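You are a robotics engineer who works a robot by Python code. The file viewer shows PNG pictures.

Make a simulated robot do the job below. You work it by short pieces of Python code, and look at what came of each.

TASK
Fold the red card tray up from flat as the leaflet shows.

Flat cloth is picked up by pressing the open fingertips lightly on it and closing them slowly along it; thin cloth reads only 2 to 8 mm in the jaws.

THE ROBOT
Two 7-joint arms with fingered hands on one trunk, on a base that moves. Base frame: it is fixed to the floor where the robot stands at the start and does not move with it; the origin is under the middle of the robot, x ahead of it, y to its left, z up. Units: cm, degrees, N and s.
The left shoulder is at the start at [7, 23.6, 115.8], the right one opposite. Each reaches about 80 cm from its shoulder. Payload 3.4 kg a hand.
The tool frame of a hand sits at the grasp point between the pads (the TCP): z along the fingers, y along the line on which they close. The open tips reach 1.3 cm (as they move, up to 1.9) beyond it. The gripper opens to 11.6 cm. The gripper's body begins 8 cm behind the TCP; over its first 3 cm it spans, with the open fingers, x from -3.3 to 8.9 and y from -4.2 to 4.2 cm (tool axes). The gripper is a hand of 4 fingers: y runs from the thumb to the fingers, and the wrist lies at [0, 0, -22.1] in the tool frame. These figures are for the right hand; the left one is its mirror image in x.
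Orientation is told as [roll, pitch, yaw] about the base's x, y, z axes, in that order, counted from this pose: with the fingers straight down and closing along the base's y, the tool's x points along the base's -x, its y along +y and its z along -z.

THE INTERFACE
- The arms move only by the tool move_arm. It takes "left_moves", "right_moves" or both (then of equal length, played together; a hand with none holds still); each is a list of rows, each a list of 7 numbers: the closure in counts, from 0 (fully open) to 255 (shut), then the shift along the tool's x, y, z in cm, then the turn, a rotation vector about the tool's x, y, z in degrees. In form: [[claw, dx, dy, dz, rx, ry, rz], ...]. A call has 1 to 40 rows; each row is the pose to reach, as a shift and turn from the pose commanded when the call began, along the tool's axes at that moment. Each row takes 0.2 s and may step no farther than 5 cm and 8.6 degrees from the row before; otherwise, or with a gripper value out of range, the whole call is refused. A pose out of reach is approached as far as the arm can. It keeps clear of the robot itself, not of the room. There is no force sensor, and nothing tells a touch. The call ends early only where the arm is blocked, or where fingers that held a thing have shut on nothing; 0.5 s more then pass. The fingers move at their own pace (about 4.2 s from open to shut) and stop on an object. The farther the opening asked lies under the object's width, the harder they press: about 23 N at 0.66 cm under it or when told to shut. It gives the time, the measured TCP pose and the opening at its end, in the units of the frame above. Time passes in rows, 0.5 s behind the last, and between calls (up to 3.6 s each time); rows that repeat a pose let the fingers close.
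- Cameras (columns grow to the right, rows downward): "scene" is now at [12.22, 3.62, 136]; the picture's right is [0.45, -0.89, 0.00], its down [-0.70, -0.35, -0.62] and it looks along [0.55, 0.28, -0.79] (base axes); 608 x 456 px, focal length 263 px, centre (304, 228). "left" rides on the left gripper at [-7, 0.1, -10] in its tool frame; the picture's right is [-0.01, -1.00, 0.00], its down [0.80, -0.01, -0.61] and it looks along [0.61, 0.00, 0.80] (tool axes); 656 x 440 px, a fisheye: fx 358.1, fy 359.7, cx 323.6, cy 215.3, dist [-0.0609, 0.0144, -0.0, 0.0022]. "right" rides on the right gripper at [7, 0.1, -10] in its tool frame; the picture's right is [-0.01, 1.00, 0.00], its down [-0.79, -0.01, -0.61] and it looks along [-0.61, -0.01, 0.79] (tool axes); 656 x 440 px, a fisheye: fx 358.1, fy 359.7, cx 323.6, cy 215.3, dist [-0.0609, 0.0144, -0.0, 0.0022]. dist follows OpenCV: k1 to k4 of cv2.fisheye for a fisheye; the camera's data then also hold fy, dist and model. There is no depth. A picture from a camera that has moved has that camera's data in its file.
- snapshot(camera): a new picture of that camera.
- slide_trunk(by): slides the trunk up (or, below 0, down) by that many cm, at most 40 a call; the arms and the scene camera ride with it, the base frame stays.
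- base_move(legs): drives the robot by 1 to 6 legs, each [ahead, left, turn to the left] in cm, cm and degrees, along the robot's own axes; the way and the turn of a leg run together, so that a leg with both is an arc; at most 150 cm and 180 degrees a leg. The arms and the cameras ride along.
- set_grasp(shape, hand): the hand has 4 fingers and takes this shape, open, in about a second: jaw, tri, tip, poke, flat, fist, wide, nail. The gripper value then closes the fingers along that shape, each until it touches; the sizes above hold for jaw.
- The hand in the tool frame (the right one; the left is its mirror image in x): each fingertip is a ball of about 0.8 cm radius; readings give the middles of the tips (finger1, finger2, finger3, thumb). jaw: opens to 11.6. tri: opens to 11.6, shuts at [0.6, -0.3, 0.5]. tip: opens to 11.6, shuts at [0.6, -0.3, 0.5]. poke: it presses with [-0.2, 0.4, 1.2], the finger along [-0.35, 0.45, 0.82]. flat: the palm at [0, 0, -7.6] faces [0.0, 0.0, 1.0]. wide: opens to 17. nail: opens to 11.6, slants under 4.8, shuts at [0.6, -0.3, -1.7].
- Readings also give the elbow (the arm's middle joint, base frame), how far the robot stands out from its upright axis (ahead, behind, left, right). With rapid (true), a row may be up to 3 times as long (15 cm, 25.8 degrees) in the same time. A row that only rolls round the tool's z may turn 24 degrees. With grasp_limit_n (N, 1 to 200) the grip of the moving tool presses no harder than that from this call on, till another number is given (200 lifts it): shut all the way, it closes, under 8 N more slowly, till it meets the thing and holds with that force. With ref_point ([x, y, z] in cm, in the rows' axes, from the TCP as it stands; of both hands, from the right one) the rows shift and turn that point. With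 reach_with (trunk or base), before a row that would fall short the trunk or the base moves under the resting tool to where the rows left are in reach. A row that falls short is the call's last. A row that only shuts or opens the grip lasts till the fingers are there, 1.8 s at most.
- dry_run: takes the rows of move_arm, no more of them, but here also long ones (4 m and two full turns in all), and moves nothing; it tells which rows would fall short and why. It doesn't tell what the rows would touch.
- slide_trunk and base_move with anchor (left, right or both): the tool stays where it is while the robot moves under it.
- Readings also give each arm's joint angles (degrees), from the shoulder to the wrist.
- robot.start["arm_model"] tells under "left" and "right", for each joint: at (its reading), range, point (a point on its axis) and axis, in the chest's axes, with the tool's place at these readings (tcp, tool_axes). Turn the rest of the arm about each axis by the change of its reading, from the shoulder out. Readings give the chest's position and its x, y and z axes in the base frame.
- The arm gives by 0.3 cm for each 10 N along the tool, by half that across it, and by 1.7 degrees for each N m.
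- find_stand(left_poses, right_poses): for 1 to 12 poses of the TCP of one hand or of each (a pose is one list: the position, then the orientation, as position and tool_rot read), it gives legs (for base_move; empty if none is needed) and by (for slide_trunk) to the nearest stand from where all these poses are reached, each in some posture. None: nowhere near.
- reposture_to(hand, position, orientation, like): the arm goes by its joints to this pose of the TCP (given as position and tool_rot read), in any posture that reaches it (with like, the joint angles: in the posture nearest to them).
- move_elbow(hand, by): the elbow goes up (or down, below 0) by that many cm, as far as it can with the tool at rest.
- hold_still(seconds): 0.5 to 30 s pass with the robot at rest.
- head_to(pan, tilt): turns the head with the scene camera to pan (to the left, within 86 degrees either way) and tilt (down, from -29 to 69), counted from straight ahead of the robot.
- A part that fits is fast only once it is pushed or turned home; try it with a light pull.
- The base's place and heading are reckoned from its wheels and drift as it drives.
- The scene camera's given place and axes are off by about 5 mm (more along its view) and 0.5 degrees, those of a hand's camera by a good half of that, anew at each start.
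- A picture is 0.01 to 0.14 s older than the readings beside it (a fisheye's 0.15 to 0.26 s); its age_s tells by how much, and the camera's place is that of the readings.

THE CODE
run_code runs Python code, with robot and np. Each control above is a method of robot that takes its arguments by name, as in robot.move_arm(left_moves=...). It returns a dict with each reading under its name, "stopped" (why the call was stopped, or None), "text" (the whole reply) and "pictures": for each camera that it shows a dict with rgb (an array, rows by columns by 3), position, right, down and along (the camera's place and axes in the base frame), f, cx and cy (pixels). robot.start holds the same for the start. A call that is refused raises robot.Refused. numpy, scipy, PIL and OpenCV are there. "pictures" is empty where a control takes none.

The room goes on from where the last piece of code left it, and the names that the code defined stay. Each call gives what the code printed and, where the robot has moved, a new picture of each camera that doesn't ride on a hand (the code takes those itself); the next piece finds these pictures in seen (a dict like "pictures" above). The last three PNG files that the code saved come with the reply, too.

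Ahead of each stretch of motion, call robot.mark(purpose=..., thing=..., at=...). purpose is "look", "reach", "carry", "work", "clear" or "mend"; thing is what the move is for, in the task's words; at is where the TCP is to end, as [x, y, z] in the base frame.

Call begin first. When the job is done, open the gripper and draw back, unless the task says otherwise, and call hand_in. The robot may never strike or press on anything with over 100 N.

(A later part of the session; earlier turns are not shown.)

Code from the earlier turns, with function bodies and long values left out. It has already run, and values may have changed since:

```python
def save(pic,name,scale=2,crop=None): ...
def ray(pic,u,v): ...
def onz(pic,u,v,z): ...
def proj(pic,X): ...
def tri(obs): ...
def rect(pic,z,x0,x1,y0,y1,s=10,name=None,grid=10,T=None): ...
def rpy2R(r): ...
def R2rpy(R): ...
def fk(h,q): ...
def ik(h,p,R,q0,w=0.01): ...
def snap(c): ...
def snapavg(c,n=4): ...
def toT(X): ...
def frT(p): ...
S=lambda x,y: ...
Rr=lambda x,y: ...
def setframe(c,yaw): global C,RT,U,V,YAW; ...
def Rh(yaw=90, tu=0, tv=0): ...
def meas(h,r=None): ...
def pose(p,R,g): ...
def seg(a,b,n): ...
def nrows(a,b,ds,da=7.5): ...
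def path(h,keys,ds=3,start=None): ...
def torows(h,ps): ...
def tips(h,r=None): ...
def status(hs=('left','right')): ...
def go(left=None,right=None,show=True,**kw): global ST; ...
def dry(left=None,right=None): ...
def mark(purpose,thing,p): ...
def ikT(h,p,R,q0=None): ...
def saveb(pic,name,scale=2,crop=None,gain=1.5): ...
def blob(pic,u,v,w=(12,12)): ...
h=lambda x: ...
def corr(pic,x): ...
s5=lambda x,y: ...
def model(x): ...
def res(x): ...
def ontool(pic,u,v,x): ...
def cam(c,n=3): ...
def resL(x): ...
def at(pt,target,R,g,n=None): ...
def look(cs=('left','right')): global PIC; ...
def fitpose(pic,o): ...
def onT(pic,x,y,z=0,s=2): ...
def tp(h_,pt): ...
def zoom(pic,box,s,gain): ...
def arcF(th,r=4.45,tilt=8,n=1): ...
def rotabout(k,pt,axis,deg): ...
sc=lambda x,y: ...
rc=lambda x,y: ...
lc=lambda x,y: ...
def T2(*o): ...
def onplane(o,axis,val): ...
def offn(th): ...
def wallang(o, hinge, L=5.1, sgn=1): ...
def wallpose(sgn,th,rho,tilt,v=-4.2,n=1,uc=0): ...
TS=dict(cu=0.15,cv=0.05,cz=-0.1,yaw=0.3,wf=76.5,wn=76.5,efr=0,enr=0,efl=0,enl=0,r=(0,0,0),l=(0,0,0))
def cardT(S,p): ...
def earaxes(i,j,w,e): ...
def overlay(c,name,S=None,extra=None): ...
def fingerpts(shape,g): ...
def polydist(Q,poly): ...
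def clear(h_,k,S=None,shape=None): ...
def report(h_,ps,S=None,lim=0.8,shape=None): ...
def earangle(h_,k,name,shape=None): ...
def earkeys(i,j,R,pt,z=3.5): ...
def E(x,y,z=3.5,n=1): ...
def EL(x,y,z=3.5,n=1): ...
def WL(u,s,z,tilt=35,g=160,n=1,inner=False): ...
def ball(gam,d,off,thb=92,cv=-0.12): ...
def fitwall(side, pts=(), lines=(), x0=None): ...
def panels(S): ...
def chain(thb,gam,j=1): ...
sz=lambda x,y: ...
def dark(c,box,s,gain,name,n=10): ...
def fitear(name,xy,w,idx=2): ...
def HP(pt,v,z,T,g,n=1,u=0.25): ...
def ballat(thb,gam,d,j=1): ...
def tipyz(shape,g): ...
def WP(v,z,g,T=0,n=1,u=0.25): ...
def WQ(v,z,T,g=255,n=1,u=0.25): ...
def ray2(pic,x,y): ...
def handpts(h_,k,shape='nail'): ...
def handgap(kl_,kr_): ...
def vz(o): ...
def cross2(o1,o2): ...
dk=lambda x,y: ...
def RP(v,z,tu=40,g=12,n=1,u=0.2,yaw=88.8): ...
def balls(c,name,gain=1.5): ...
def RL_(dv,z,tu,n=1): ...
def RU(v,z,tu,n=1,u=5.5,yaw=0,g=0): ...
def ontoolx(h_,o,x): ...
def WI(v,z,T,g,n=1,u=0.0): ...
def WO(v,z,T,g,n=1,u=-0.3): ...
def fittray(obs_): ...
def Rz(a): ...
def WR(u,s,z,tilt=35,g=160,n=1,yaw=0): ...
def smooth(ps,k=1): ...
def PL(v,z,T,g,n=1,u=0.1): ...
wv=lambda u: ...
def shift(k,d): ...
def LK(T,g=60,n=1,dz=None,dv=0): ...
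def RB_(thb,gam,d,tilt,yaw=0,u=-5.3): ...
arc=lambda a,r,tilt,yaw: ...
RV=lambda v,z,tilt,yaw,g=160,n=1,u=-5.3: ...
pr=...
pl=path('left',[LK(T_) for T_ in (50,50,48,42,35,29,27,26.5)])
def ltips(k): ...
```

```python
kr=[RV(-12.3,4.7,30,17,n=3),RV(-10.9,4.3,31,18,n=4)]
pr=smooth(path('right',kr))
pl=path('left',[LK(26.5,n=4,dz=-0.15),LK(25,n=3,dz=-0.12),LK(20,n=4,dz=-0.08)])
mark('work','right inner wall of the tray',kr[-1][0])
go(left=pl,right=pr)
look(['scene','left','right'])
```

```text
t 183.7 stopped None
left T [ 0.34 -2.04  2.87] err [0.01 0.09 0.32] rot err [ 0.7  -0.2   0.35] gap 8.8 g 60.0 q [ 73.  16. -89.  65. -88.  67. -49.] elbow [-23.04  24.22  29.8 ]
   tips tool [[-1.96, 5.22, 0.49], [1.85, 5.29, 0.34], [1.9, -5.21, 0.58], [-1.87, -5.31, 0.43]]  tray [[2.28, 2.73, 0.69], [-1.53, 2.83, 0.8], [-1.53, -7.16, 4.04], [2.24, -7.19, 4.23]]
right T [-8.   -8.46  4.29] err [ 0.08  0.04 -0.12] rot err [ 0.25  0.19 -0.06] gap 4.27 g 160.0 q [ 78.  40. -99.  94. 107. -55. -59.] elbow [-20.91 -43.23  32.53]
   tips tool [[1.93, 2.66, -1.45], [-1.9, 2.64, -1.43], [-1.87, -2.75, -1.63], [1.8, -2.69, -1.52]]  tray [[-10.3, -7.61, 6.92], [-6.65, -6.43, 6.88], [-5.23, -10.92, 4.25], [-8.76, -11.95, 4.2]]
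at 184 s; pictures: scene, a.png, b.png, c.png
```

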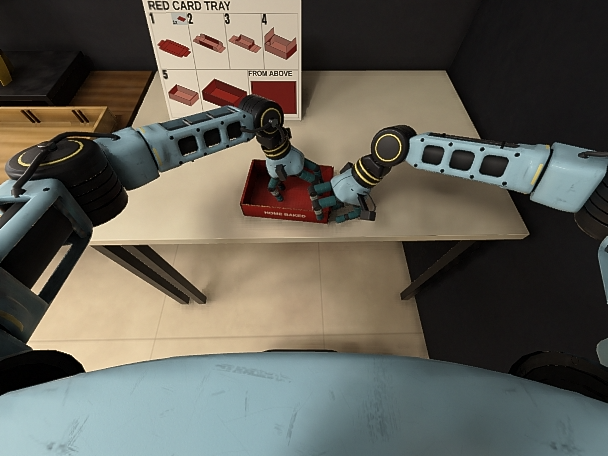

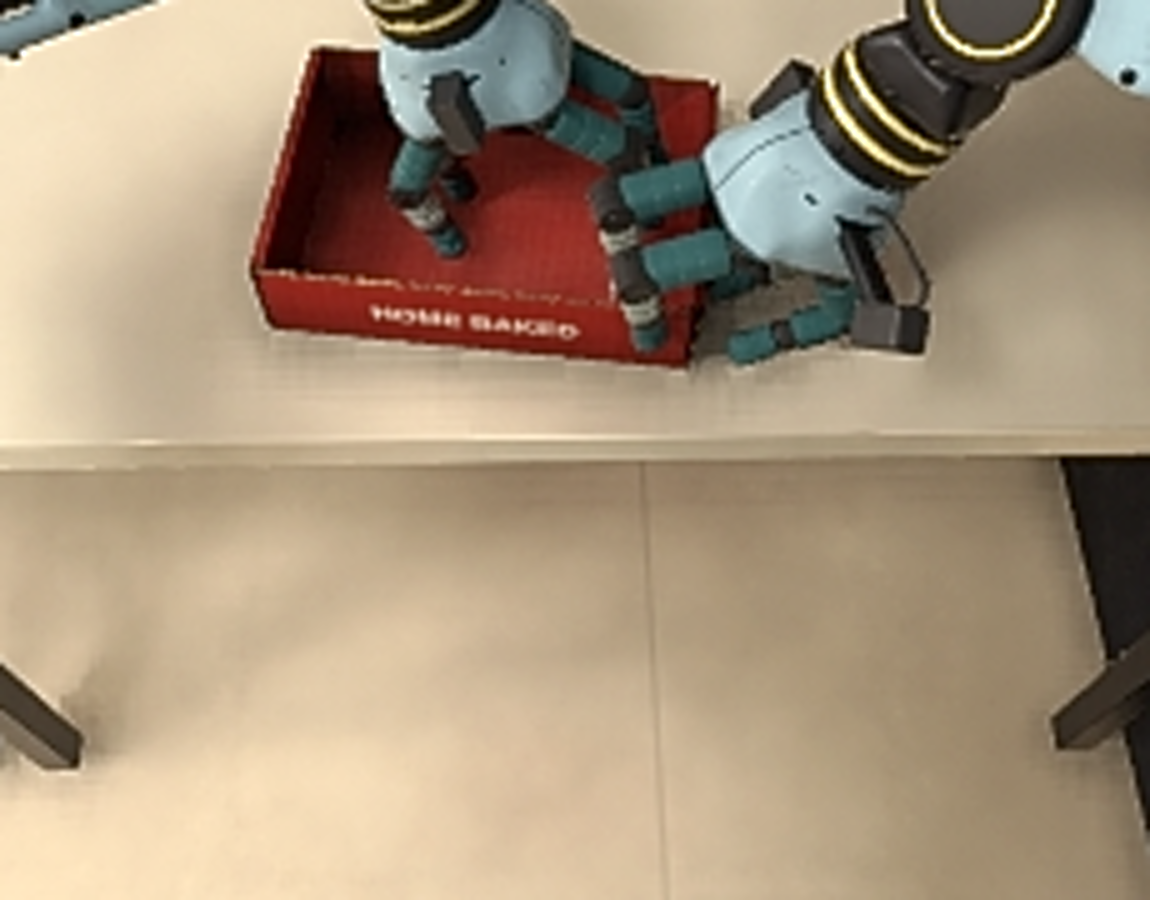

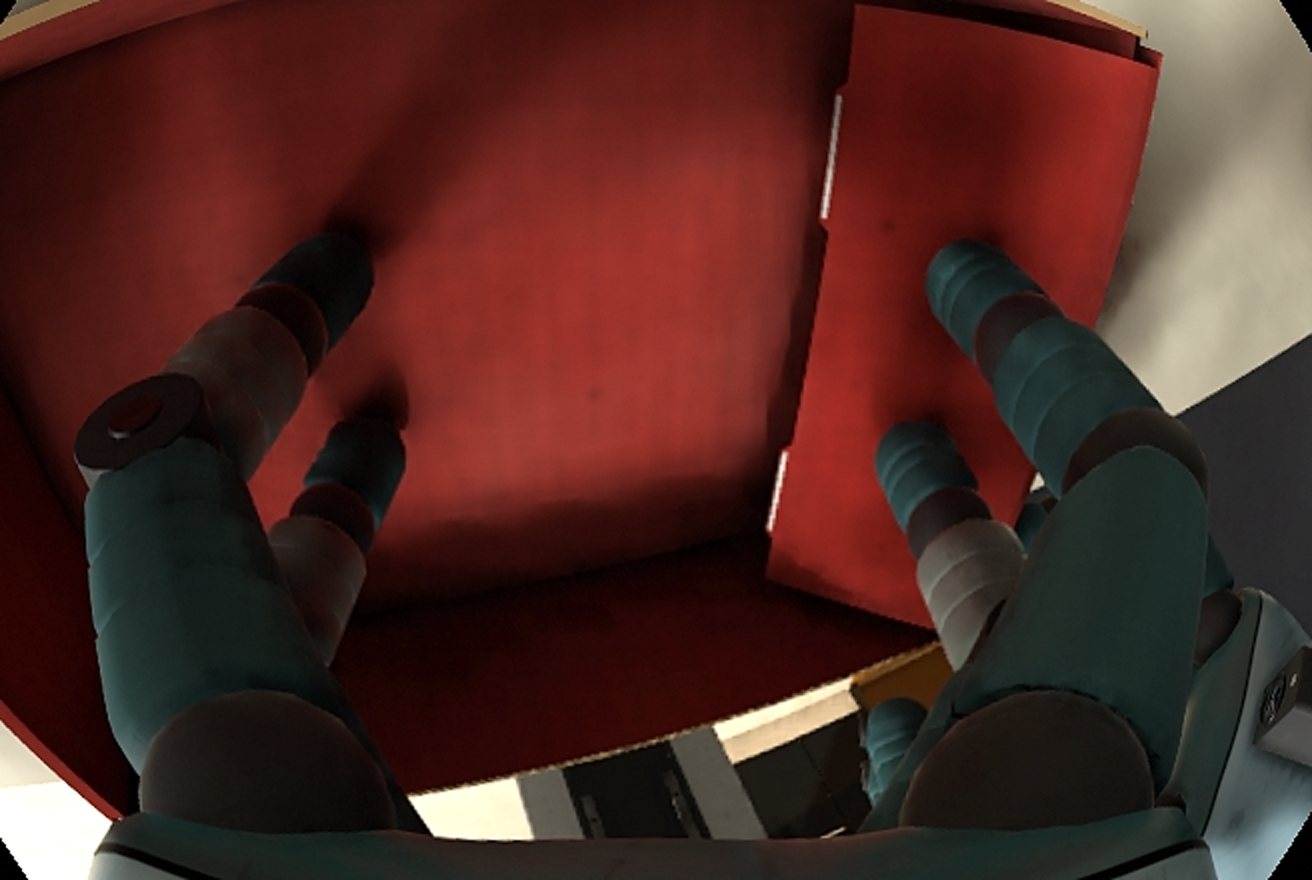

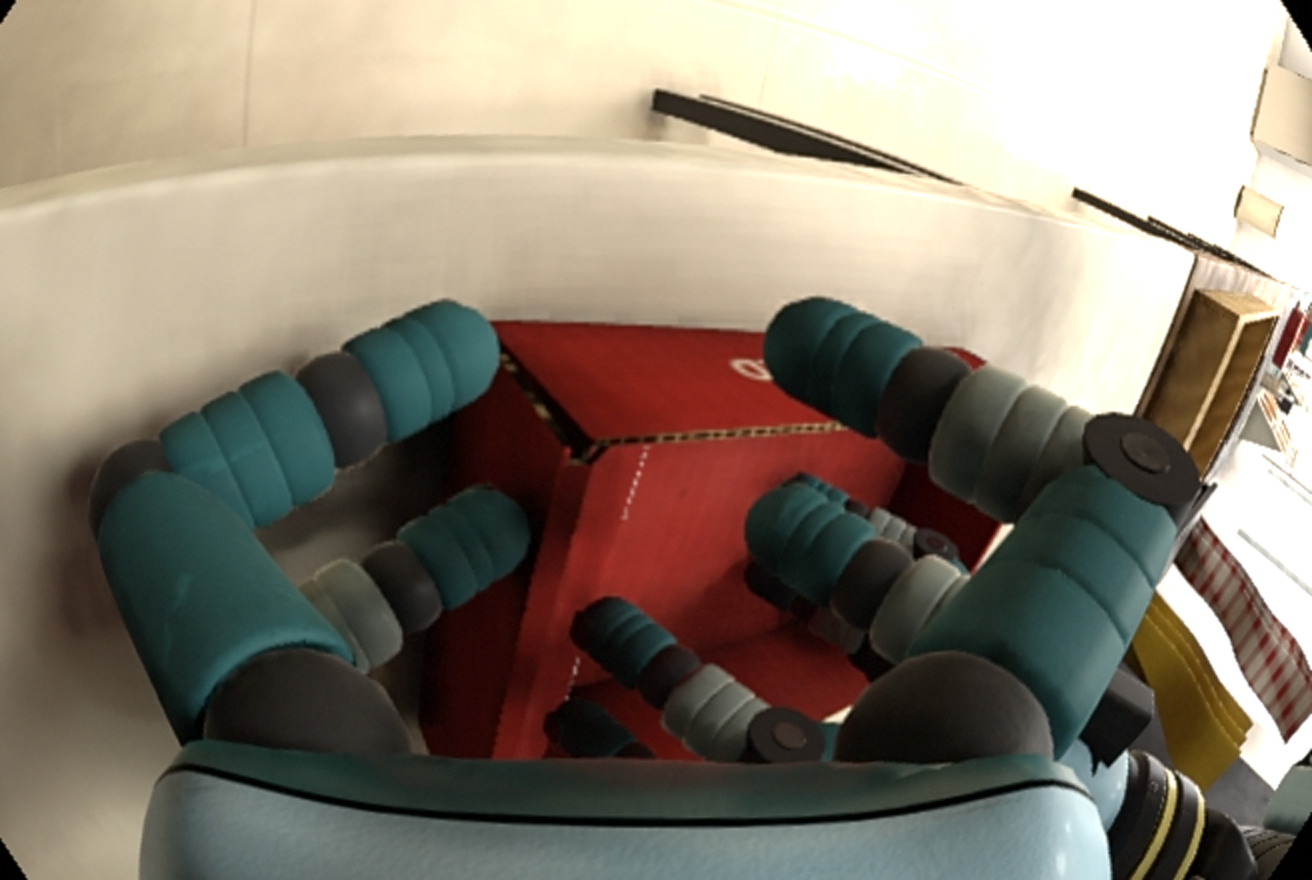

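```python
kl=[LK(16,58,n=3,dz=-0.05),LK(13,52,n=3,dz=-0.03),LK(11.5,47,n=3,dz=0)]
print([ltips(k) for k in kl])
mark('work','right inner wall of the tray',kl[-1][0])
go(left=path('left',kl));status(['right'])
look(['scene','left','right'])
```

```text
[[[0.33, 2.56, 0.29], [0.33, -7.62, 3.21]], [[0.33, 2.49, 0.27], [0.33, -8.1, 2.72]], [[0.33, 2.45, 0.28], [0.33, -8.42, 2.49]]]
t 186.1 stopped None
left T [ 0.25 -2.79  2.27] err [-0.08  0.1   0.4 ] rot err [ 0.1   0.2  -0.16] gap 9.63 g 47.0 q [ 76.  10. -93.  61. -92.  70. -45.] elbow [-22.1   21.61  30.36]
   tips tool [[-1.9, 5.58, 0.56], [1.86, 5.42, 0.41], [1.92, -5.4, 0.52], [-1.94, -5.44, 0.6]]  tray [[2.16, 2.57, 0.62], [-1.6, 2.45, 0.81], [-1.68, -8.18, 2.84], [2.18, -8.24, 2.75]]
t 186.1 stopped None
right T [-7.98 -8.51  4.29] err [ 0.09 -0.01 -0.12] rot err [ 0.19  0.06 -0.16] gap 4.34 g 160.0 q [ 78.  40. -99.  95. 106. -54. -59.] elbow [-20.99 -43.6   32.44]
   tips tool [[1.93, 2.66, -1.45], [-1.9, 2.64, -1.43], [-1.92, -2.9, -1.45], [1.8, -2.69, -1.52]]  tray [[-10.29, -7.65, 6.91], [-6.64, -6.49, 6.88], [-5.17, -11.0, 4.03], [-8.75, -12.0, 4.2]]
at 186 s; pictures: scene, a.png, b.png, c.png
```

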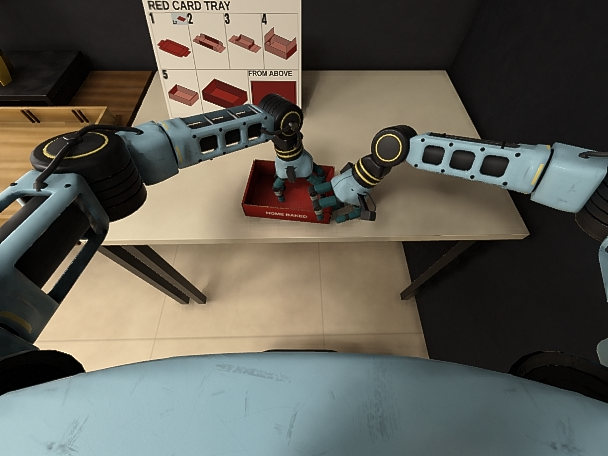

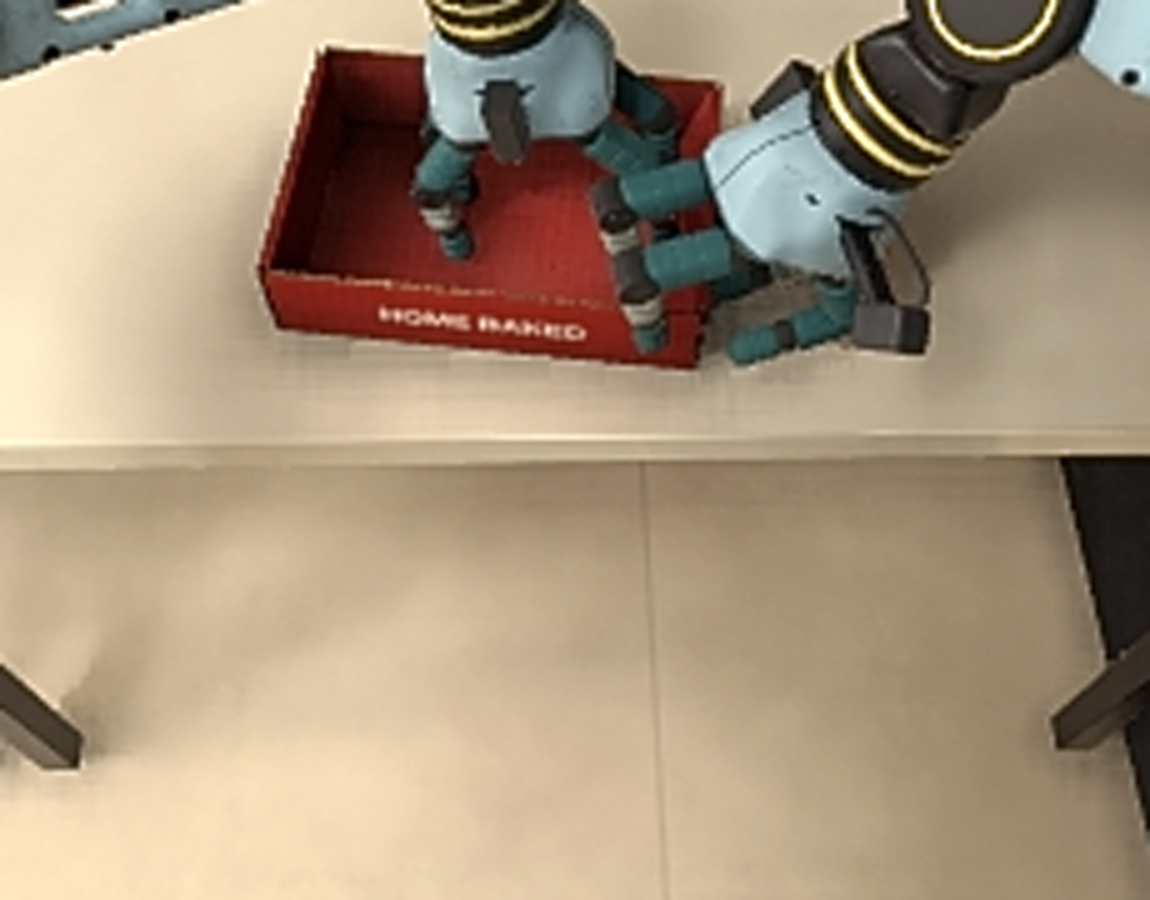

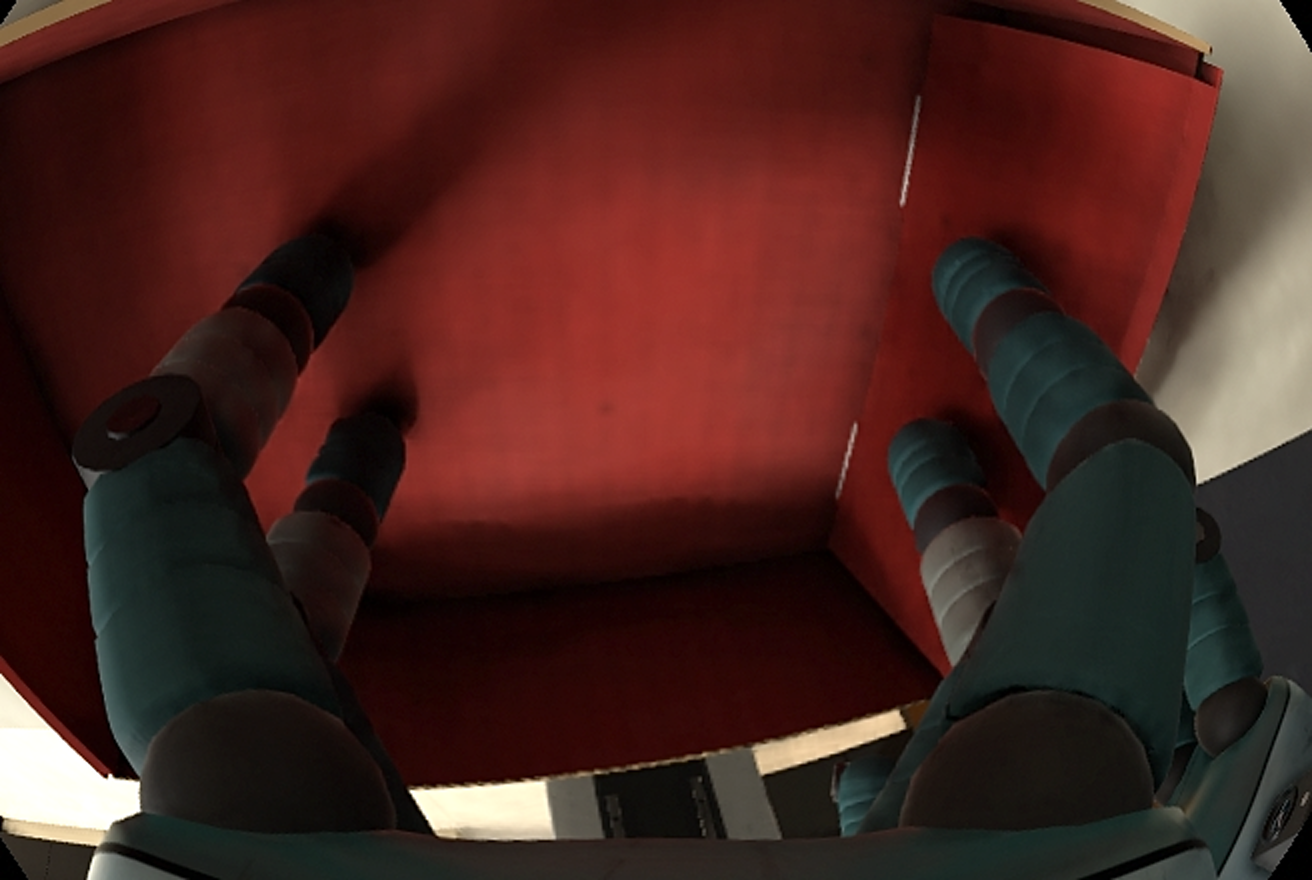

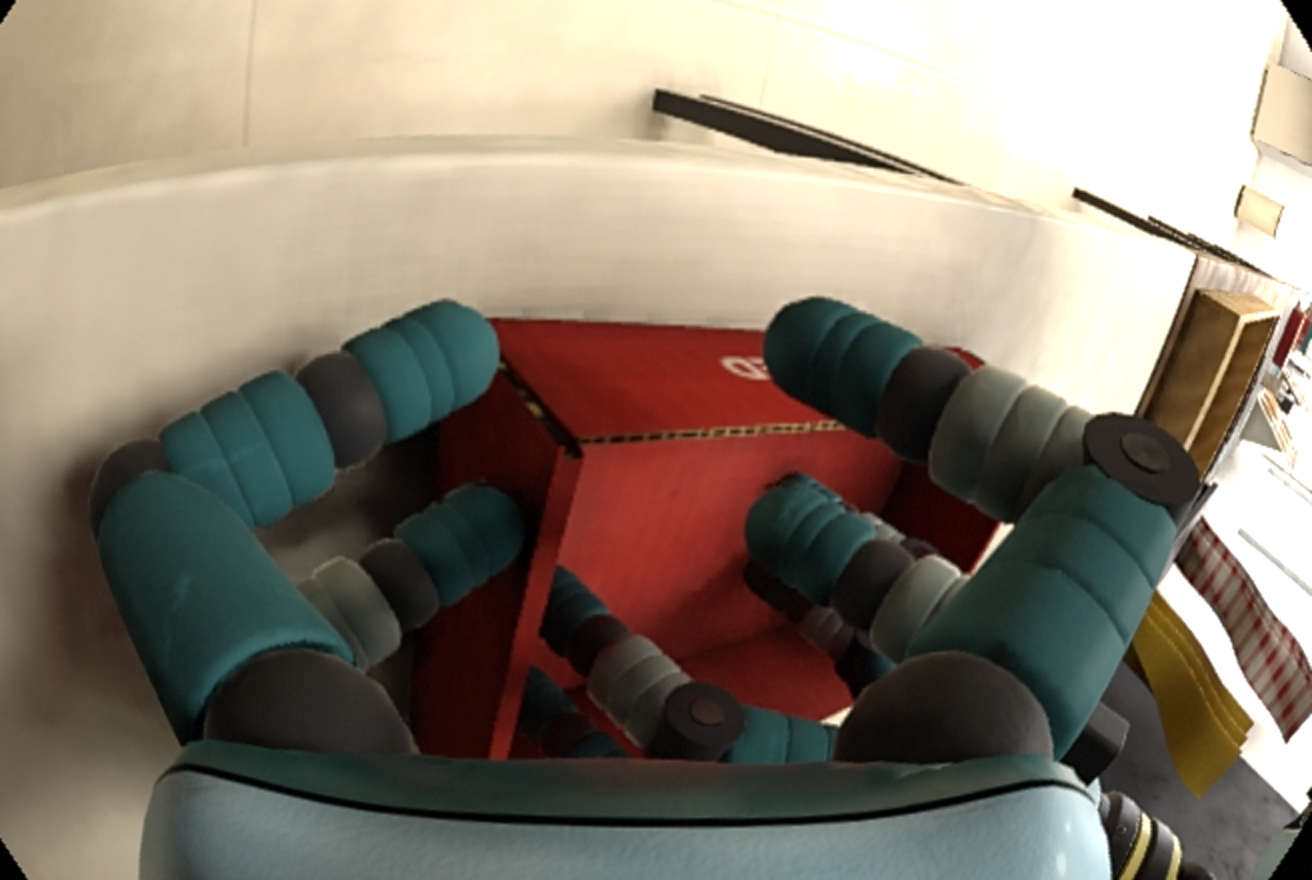

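```python
dark('left',(400,0,640,160),5,1.2,'a.png')
dark('left',(380,180,520,340),6,1.6,'b.png')
dark('right',(220,150,380,390),5,1.3,'c.png')
```

```text
at 186 s; pictures: a.png, b.png, c.png
```

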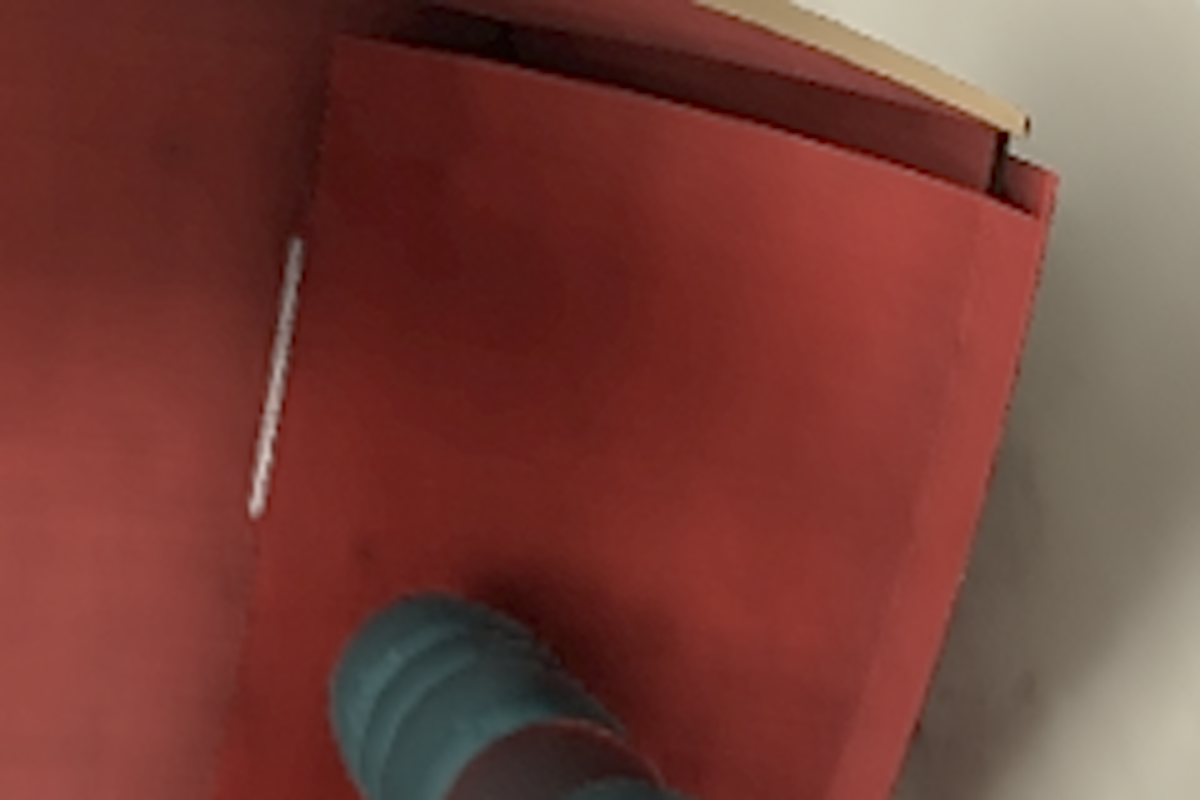

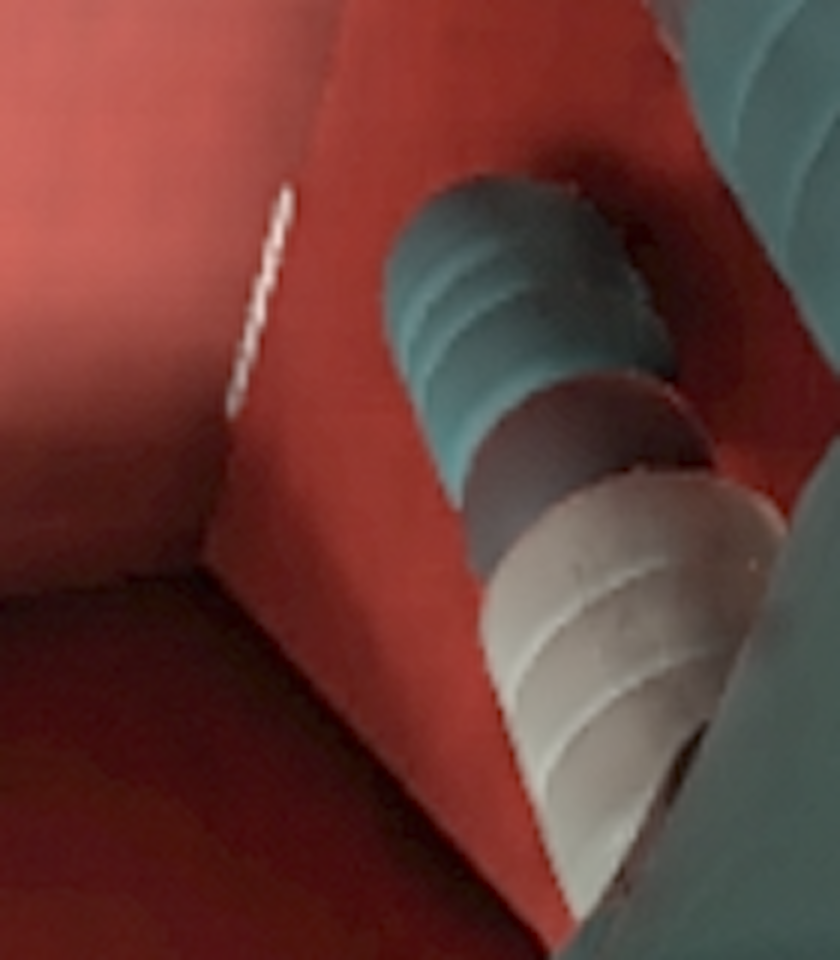

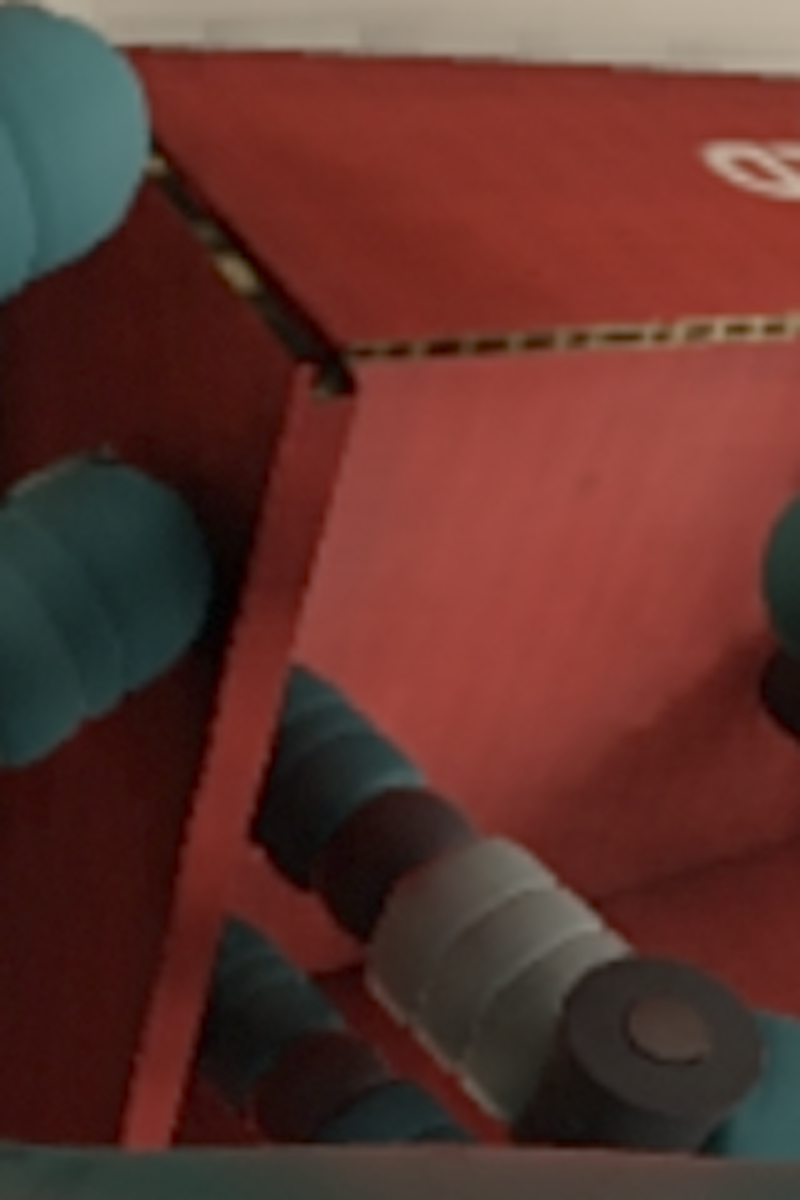

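```python
L5=lambda x,y:(PIC['left'],400+(x-2)/5,(y-2)/5)
for n_,o,z in [('tab far a',lc(918,96),-0.05),('tab far b',lc(903,205),-0.05),('tab near a',lc(856,423),-0.05),('tab near b',lc(838,497),-0.05),('ear corner floor',L5(512,32),-0.1),('farwall top corner',L5(1028,130),5.0),('A',L5(1058,178),5.1),('B',L5(980,197),5.1)]:
    print(n_,onplane(o,2,z).round(2))
R5=lambda x,y:(PIC['right'],220+(x-2)/5,150+(y-2)/5)
for n_,o,z in [('A',R5(298,368),5.15),('A',R5(125,1145),5.15),('B',R5(355,398),5.15),('B',R5(170,1145),5.15),('nearwall corner',R5(345,352),5.0)]:
    print(n_,onplane(o,2,z).round(2))
```

```text
tab far a [ 4.74 -8.3  -0.05]
tab far b [ 2.5  -8.28 -0.05]
tab near a [-2.75 -8.12 -0.05]
tab near b [-5.03 -8.1  -0.05]
ear corner floor [  6.74 -10.19  -0.1 ]
farwall top corner [  7.15 -10.12   5.  ]
A [  6.95 -10.39   5.1 ]
B [ 6.65 -9.59  5.1 ]
A [ -7.22 -10.16   5.15]
A [  1.45 -10.31   5.15]
B [-6.95 -9.68  5.15]
B [ 1.67 -9.81  5.15]
nearwall corner [-7.22 -9.74  5.  ]
at 186 s; pictures: none, as the robot has not moved
```

```python
kl=[LK(9.8,41,n=3,dz=0,dv=0.04),LK(8.6,35,n=3,dz=0,dv=0.08)]
print([ltips(k) for k in kl])
mark('work','right inner wall of the tray',kl[-1][0])
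go(left=path('left',kl));status(['right'])
look(['scene','left','right'])
```

```text
[[[0.33, 2.44, 0.25], [0.33, -8.75, 2.18]], [[0.33, 2.44, 0.22], [0.33, -9.05, 1.96]]]
t 187.9 stopped None
left T [ 0.51 -2.79  2.  ] err [0.18 0.44 0.42] rot err [ 0.1  -0.3   0.04] gap 10.06 g 35.0 q [ 76.   8. -94.  59. -93.  72. -44.] elbow [-22.13  20.07  30.81]
   tips tool [[-1.98, 5.64, 0.48], [1.93, 5.98, 0.33], [1.93, -5.6, 0.5], [-1.81, -5.81, 0.47]]  tray [[2.5, 2.72, 0.71], [-1.41, 3.07, 0.78], [-1.41, -8.41, 2.33], [2.33, -8.61, 2.41]]
t 187.9 stopped None
right T [-7.95 -8.71  4.43] err [ 0.13 -0.21  0.02] rot err [-0.22  0.03 -0.66] gap 4.3 g 160.0 q [ 78.  41. -99.  95. 106. -54. -58.] elbow [-20.84 -43.64  32.55]
   tips tool [[1.93, 2.66, -1.45], [-1.9, 2.64, -1.43], [-1.93, -2.87, -1.51], [1.8, -2.69, -1.52]]  tray [[-10.25, -7.81, 7.04], [-6.59, -6.68, 7.01], [-5.14, -11.22, 4.26], [-8.75, -12.19, 4.36]]
at 188 s; pictures: scene, a.png, b.png, c.png
```

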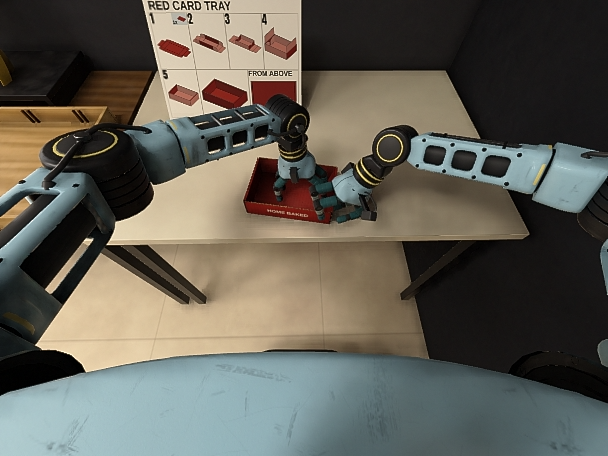

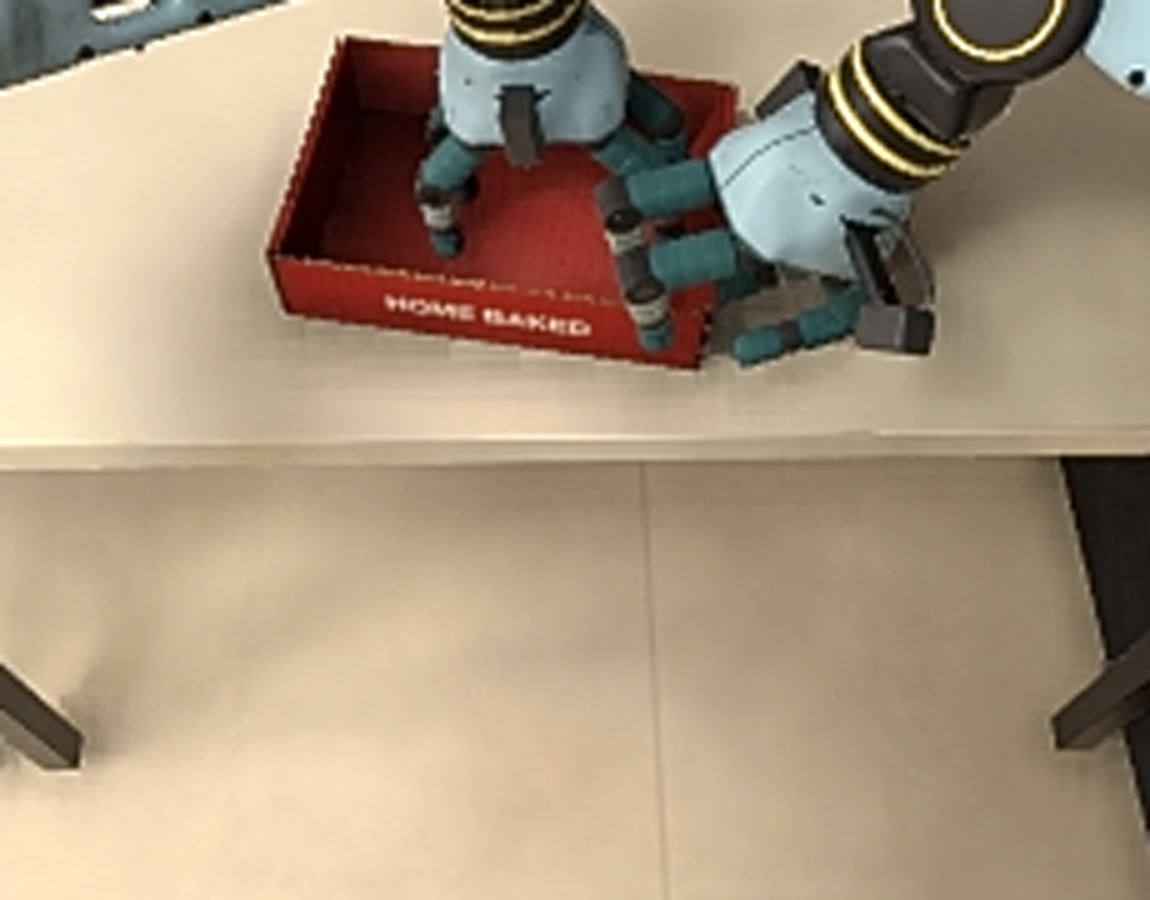

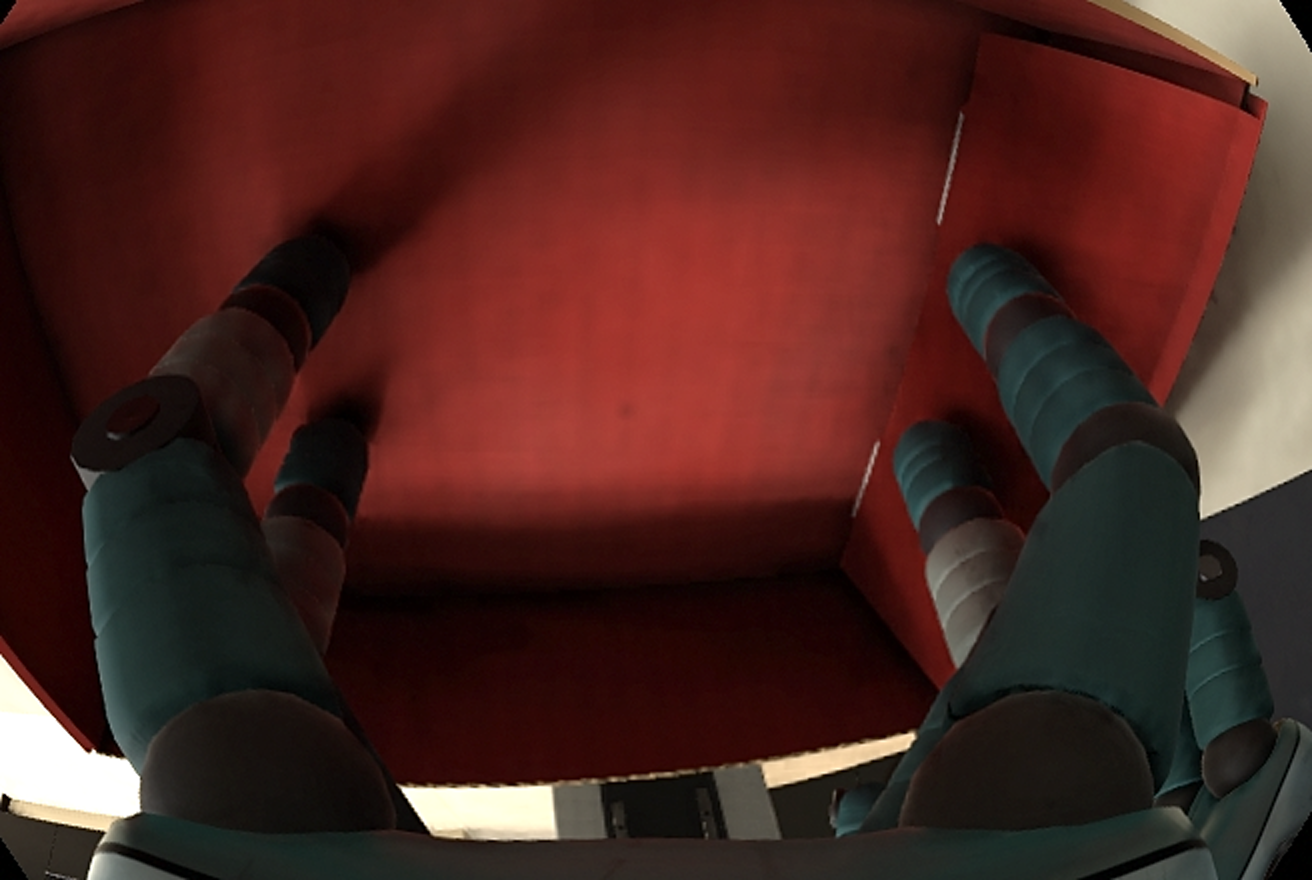

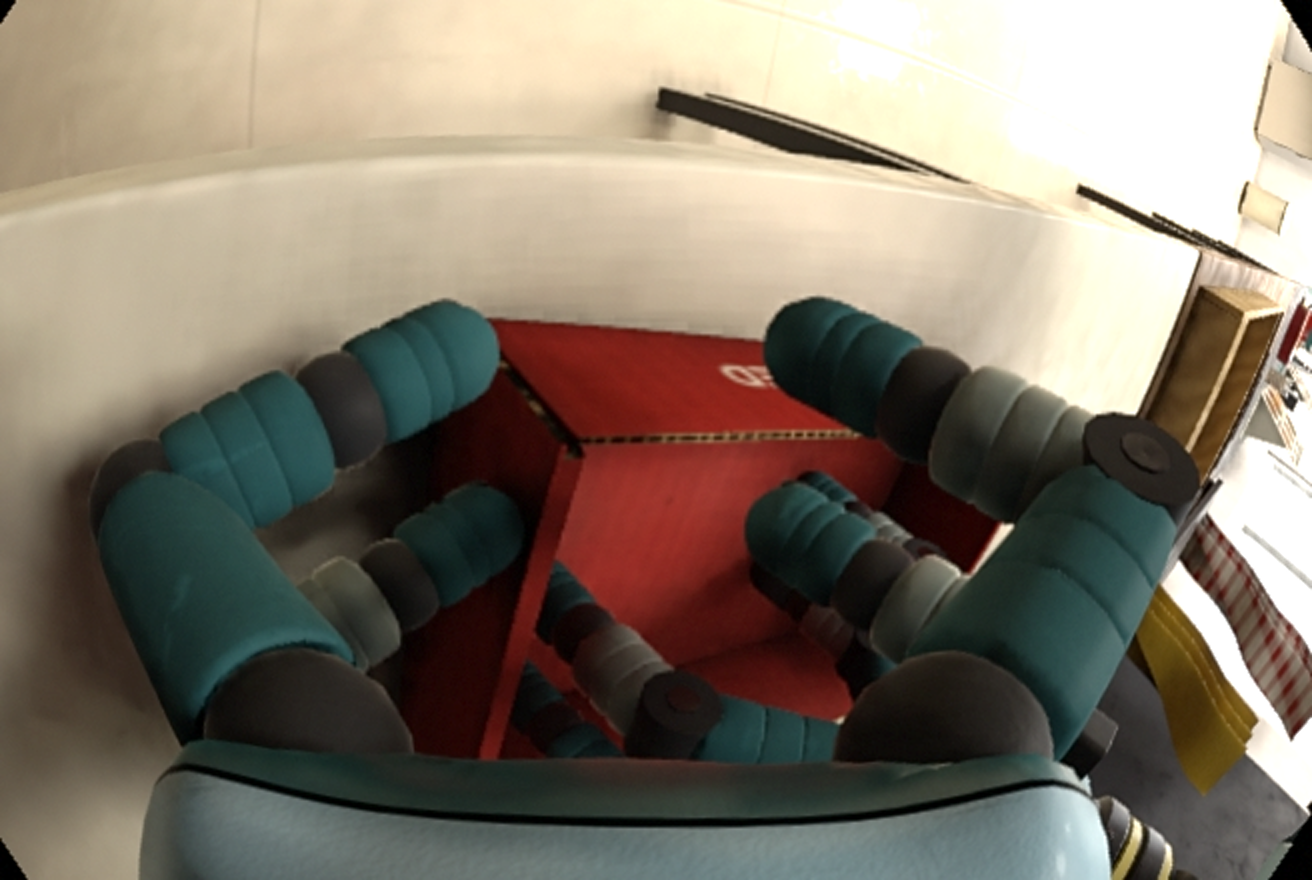

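```python
kl=[LK(11.2,35,n=4,dz=-0.05,dv=0.08)]
print([ltips(k) for k in kl])
mark('work','right inner wall of the tray',kl[-1][0])
go(left=path('left',kl));status(['right'])
look(['scene','left','right'])
```

```text
[[[0.33, 2.48, 0.2], [0.33, -8.92, 2.46]]]
t 189.4 stopped None
left T [ 0.21 -3.27  2.09] err [-0.13 -0.14  0.28] rot err [ 1.3  -0.2  -0.15] gap 9.94 g 35.0 q [ 76.   9. -93.  60. -93.  71. -44.] elbow [-21.6   20.85  30.41]
   tips tool [[-1.99, 5.82, 0.4], [1.95, 5.69, 0.52], [1.93, -5.6, 0.5], [-1.85, -5.73, 0.55]]  tray [[2.22, 2.39, 0.71], [-1.72, 2.25, 0.6], [-1.74, -8.86, 2.56], [2.04, -9.01, 2.54]]
t 189.4 stopped None
right T [-8.   -8.7   4.34] err [ 0.08 -0.2  -0.07] rot err [ 0.38  0.12 -0.16] gap 4.31 g 160.0 q [ 78.  41. -99.  95. 106. -54. -59.] elbow [-20.99 -43.55  32.54]
   tips tool [[1.93, 2.66, -1.45], [-1.9, 2.64, -1.43], [-1.95, -2.68, -1.49], [1.8, -2.69, -1.52]]  tray [[-10.3, -7.85, 6.97], [-6.65, -6.68, 6.94], [-5.2, -11.02, 4.22], [-8.77, -12.19, 4.24]]
at 189 s; pictures: scene, a.png, b.png, c.png
```

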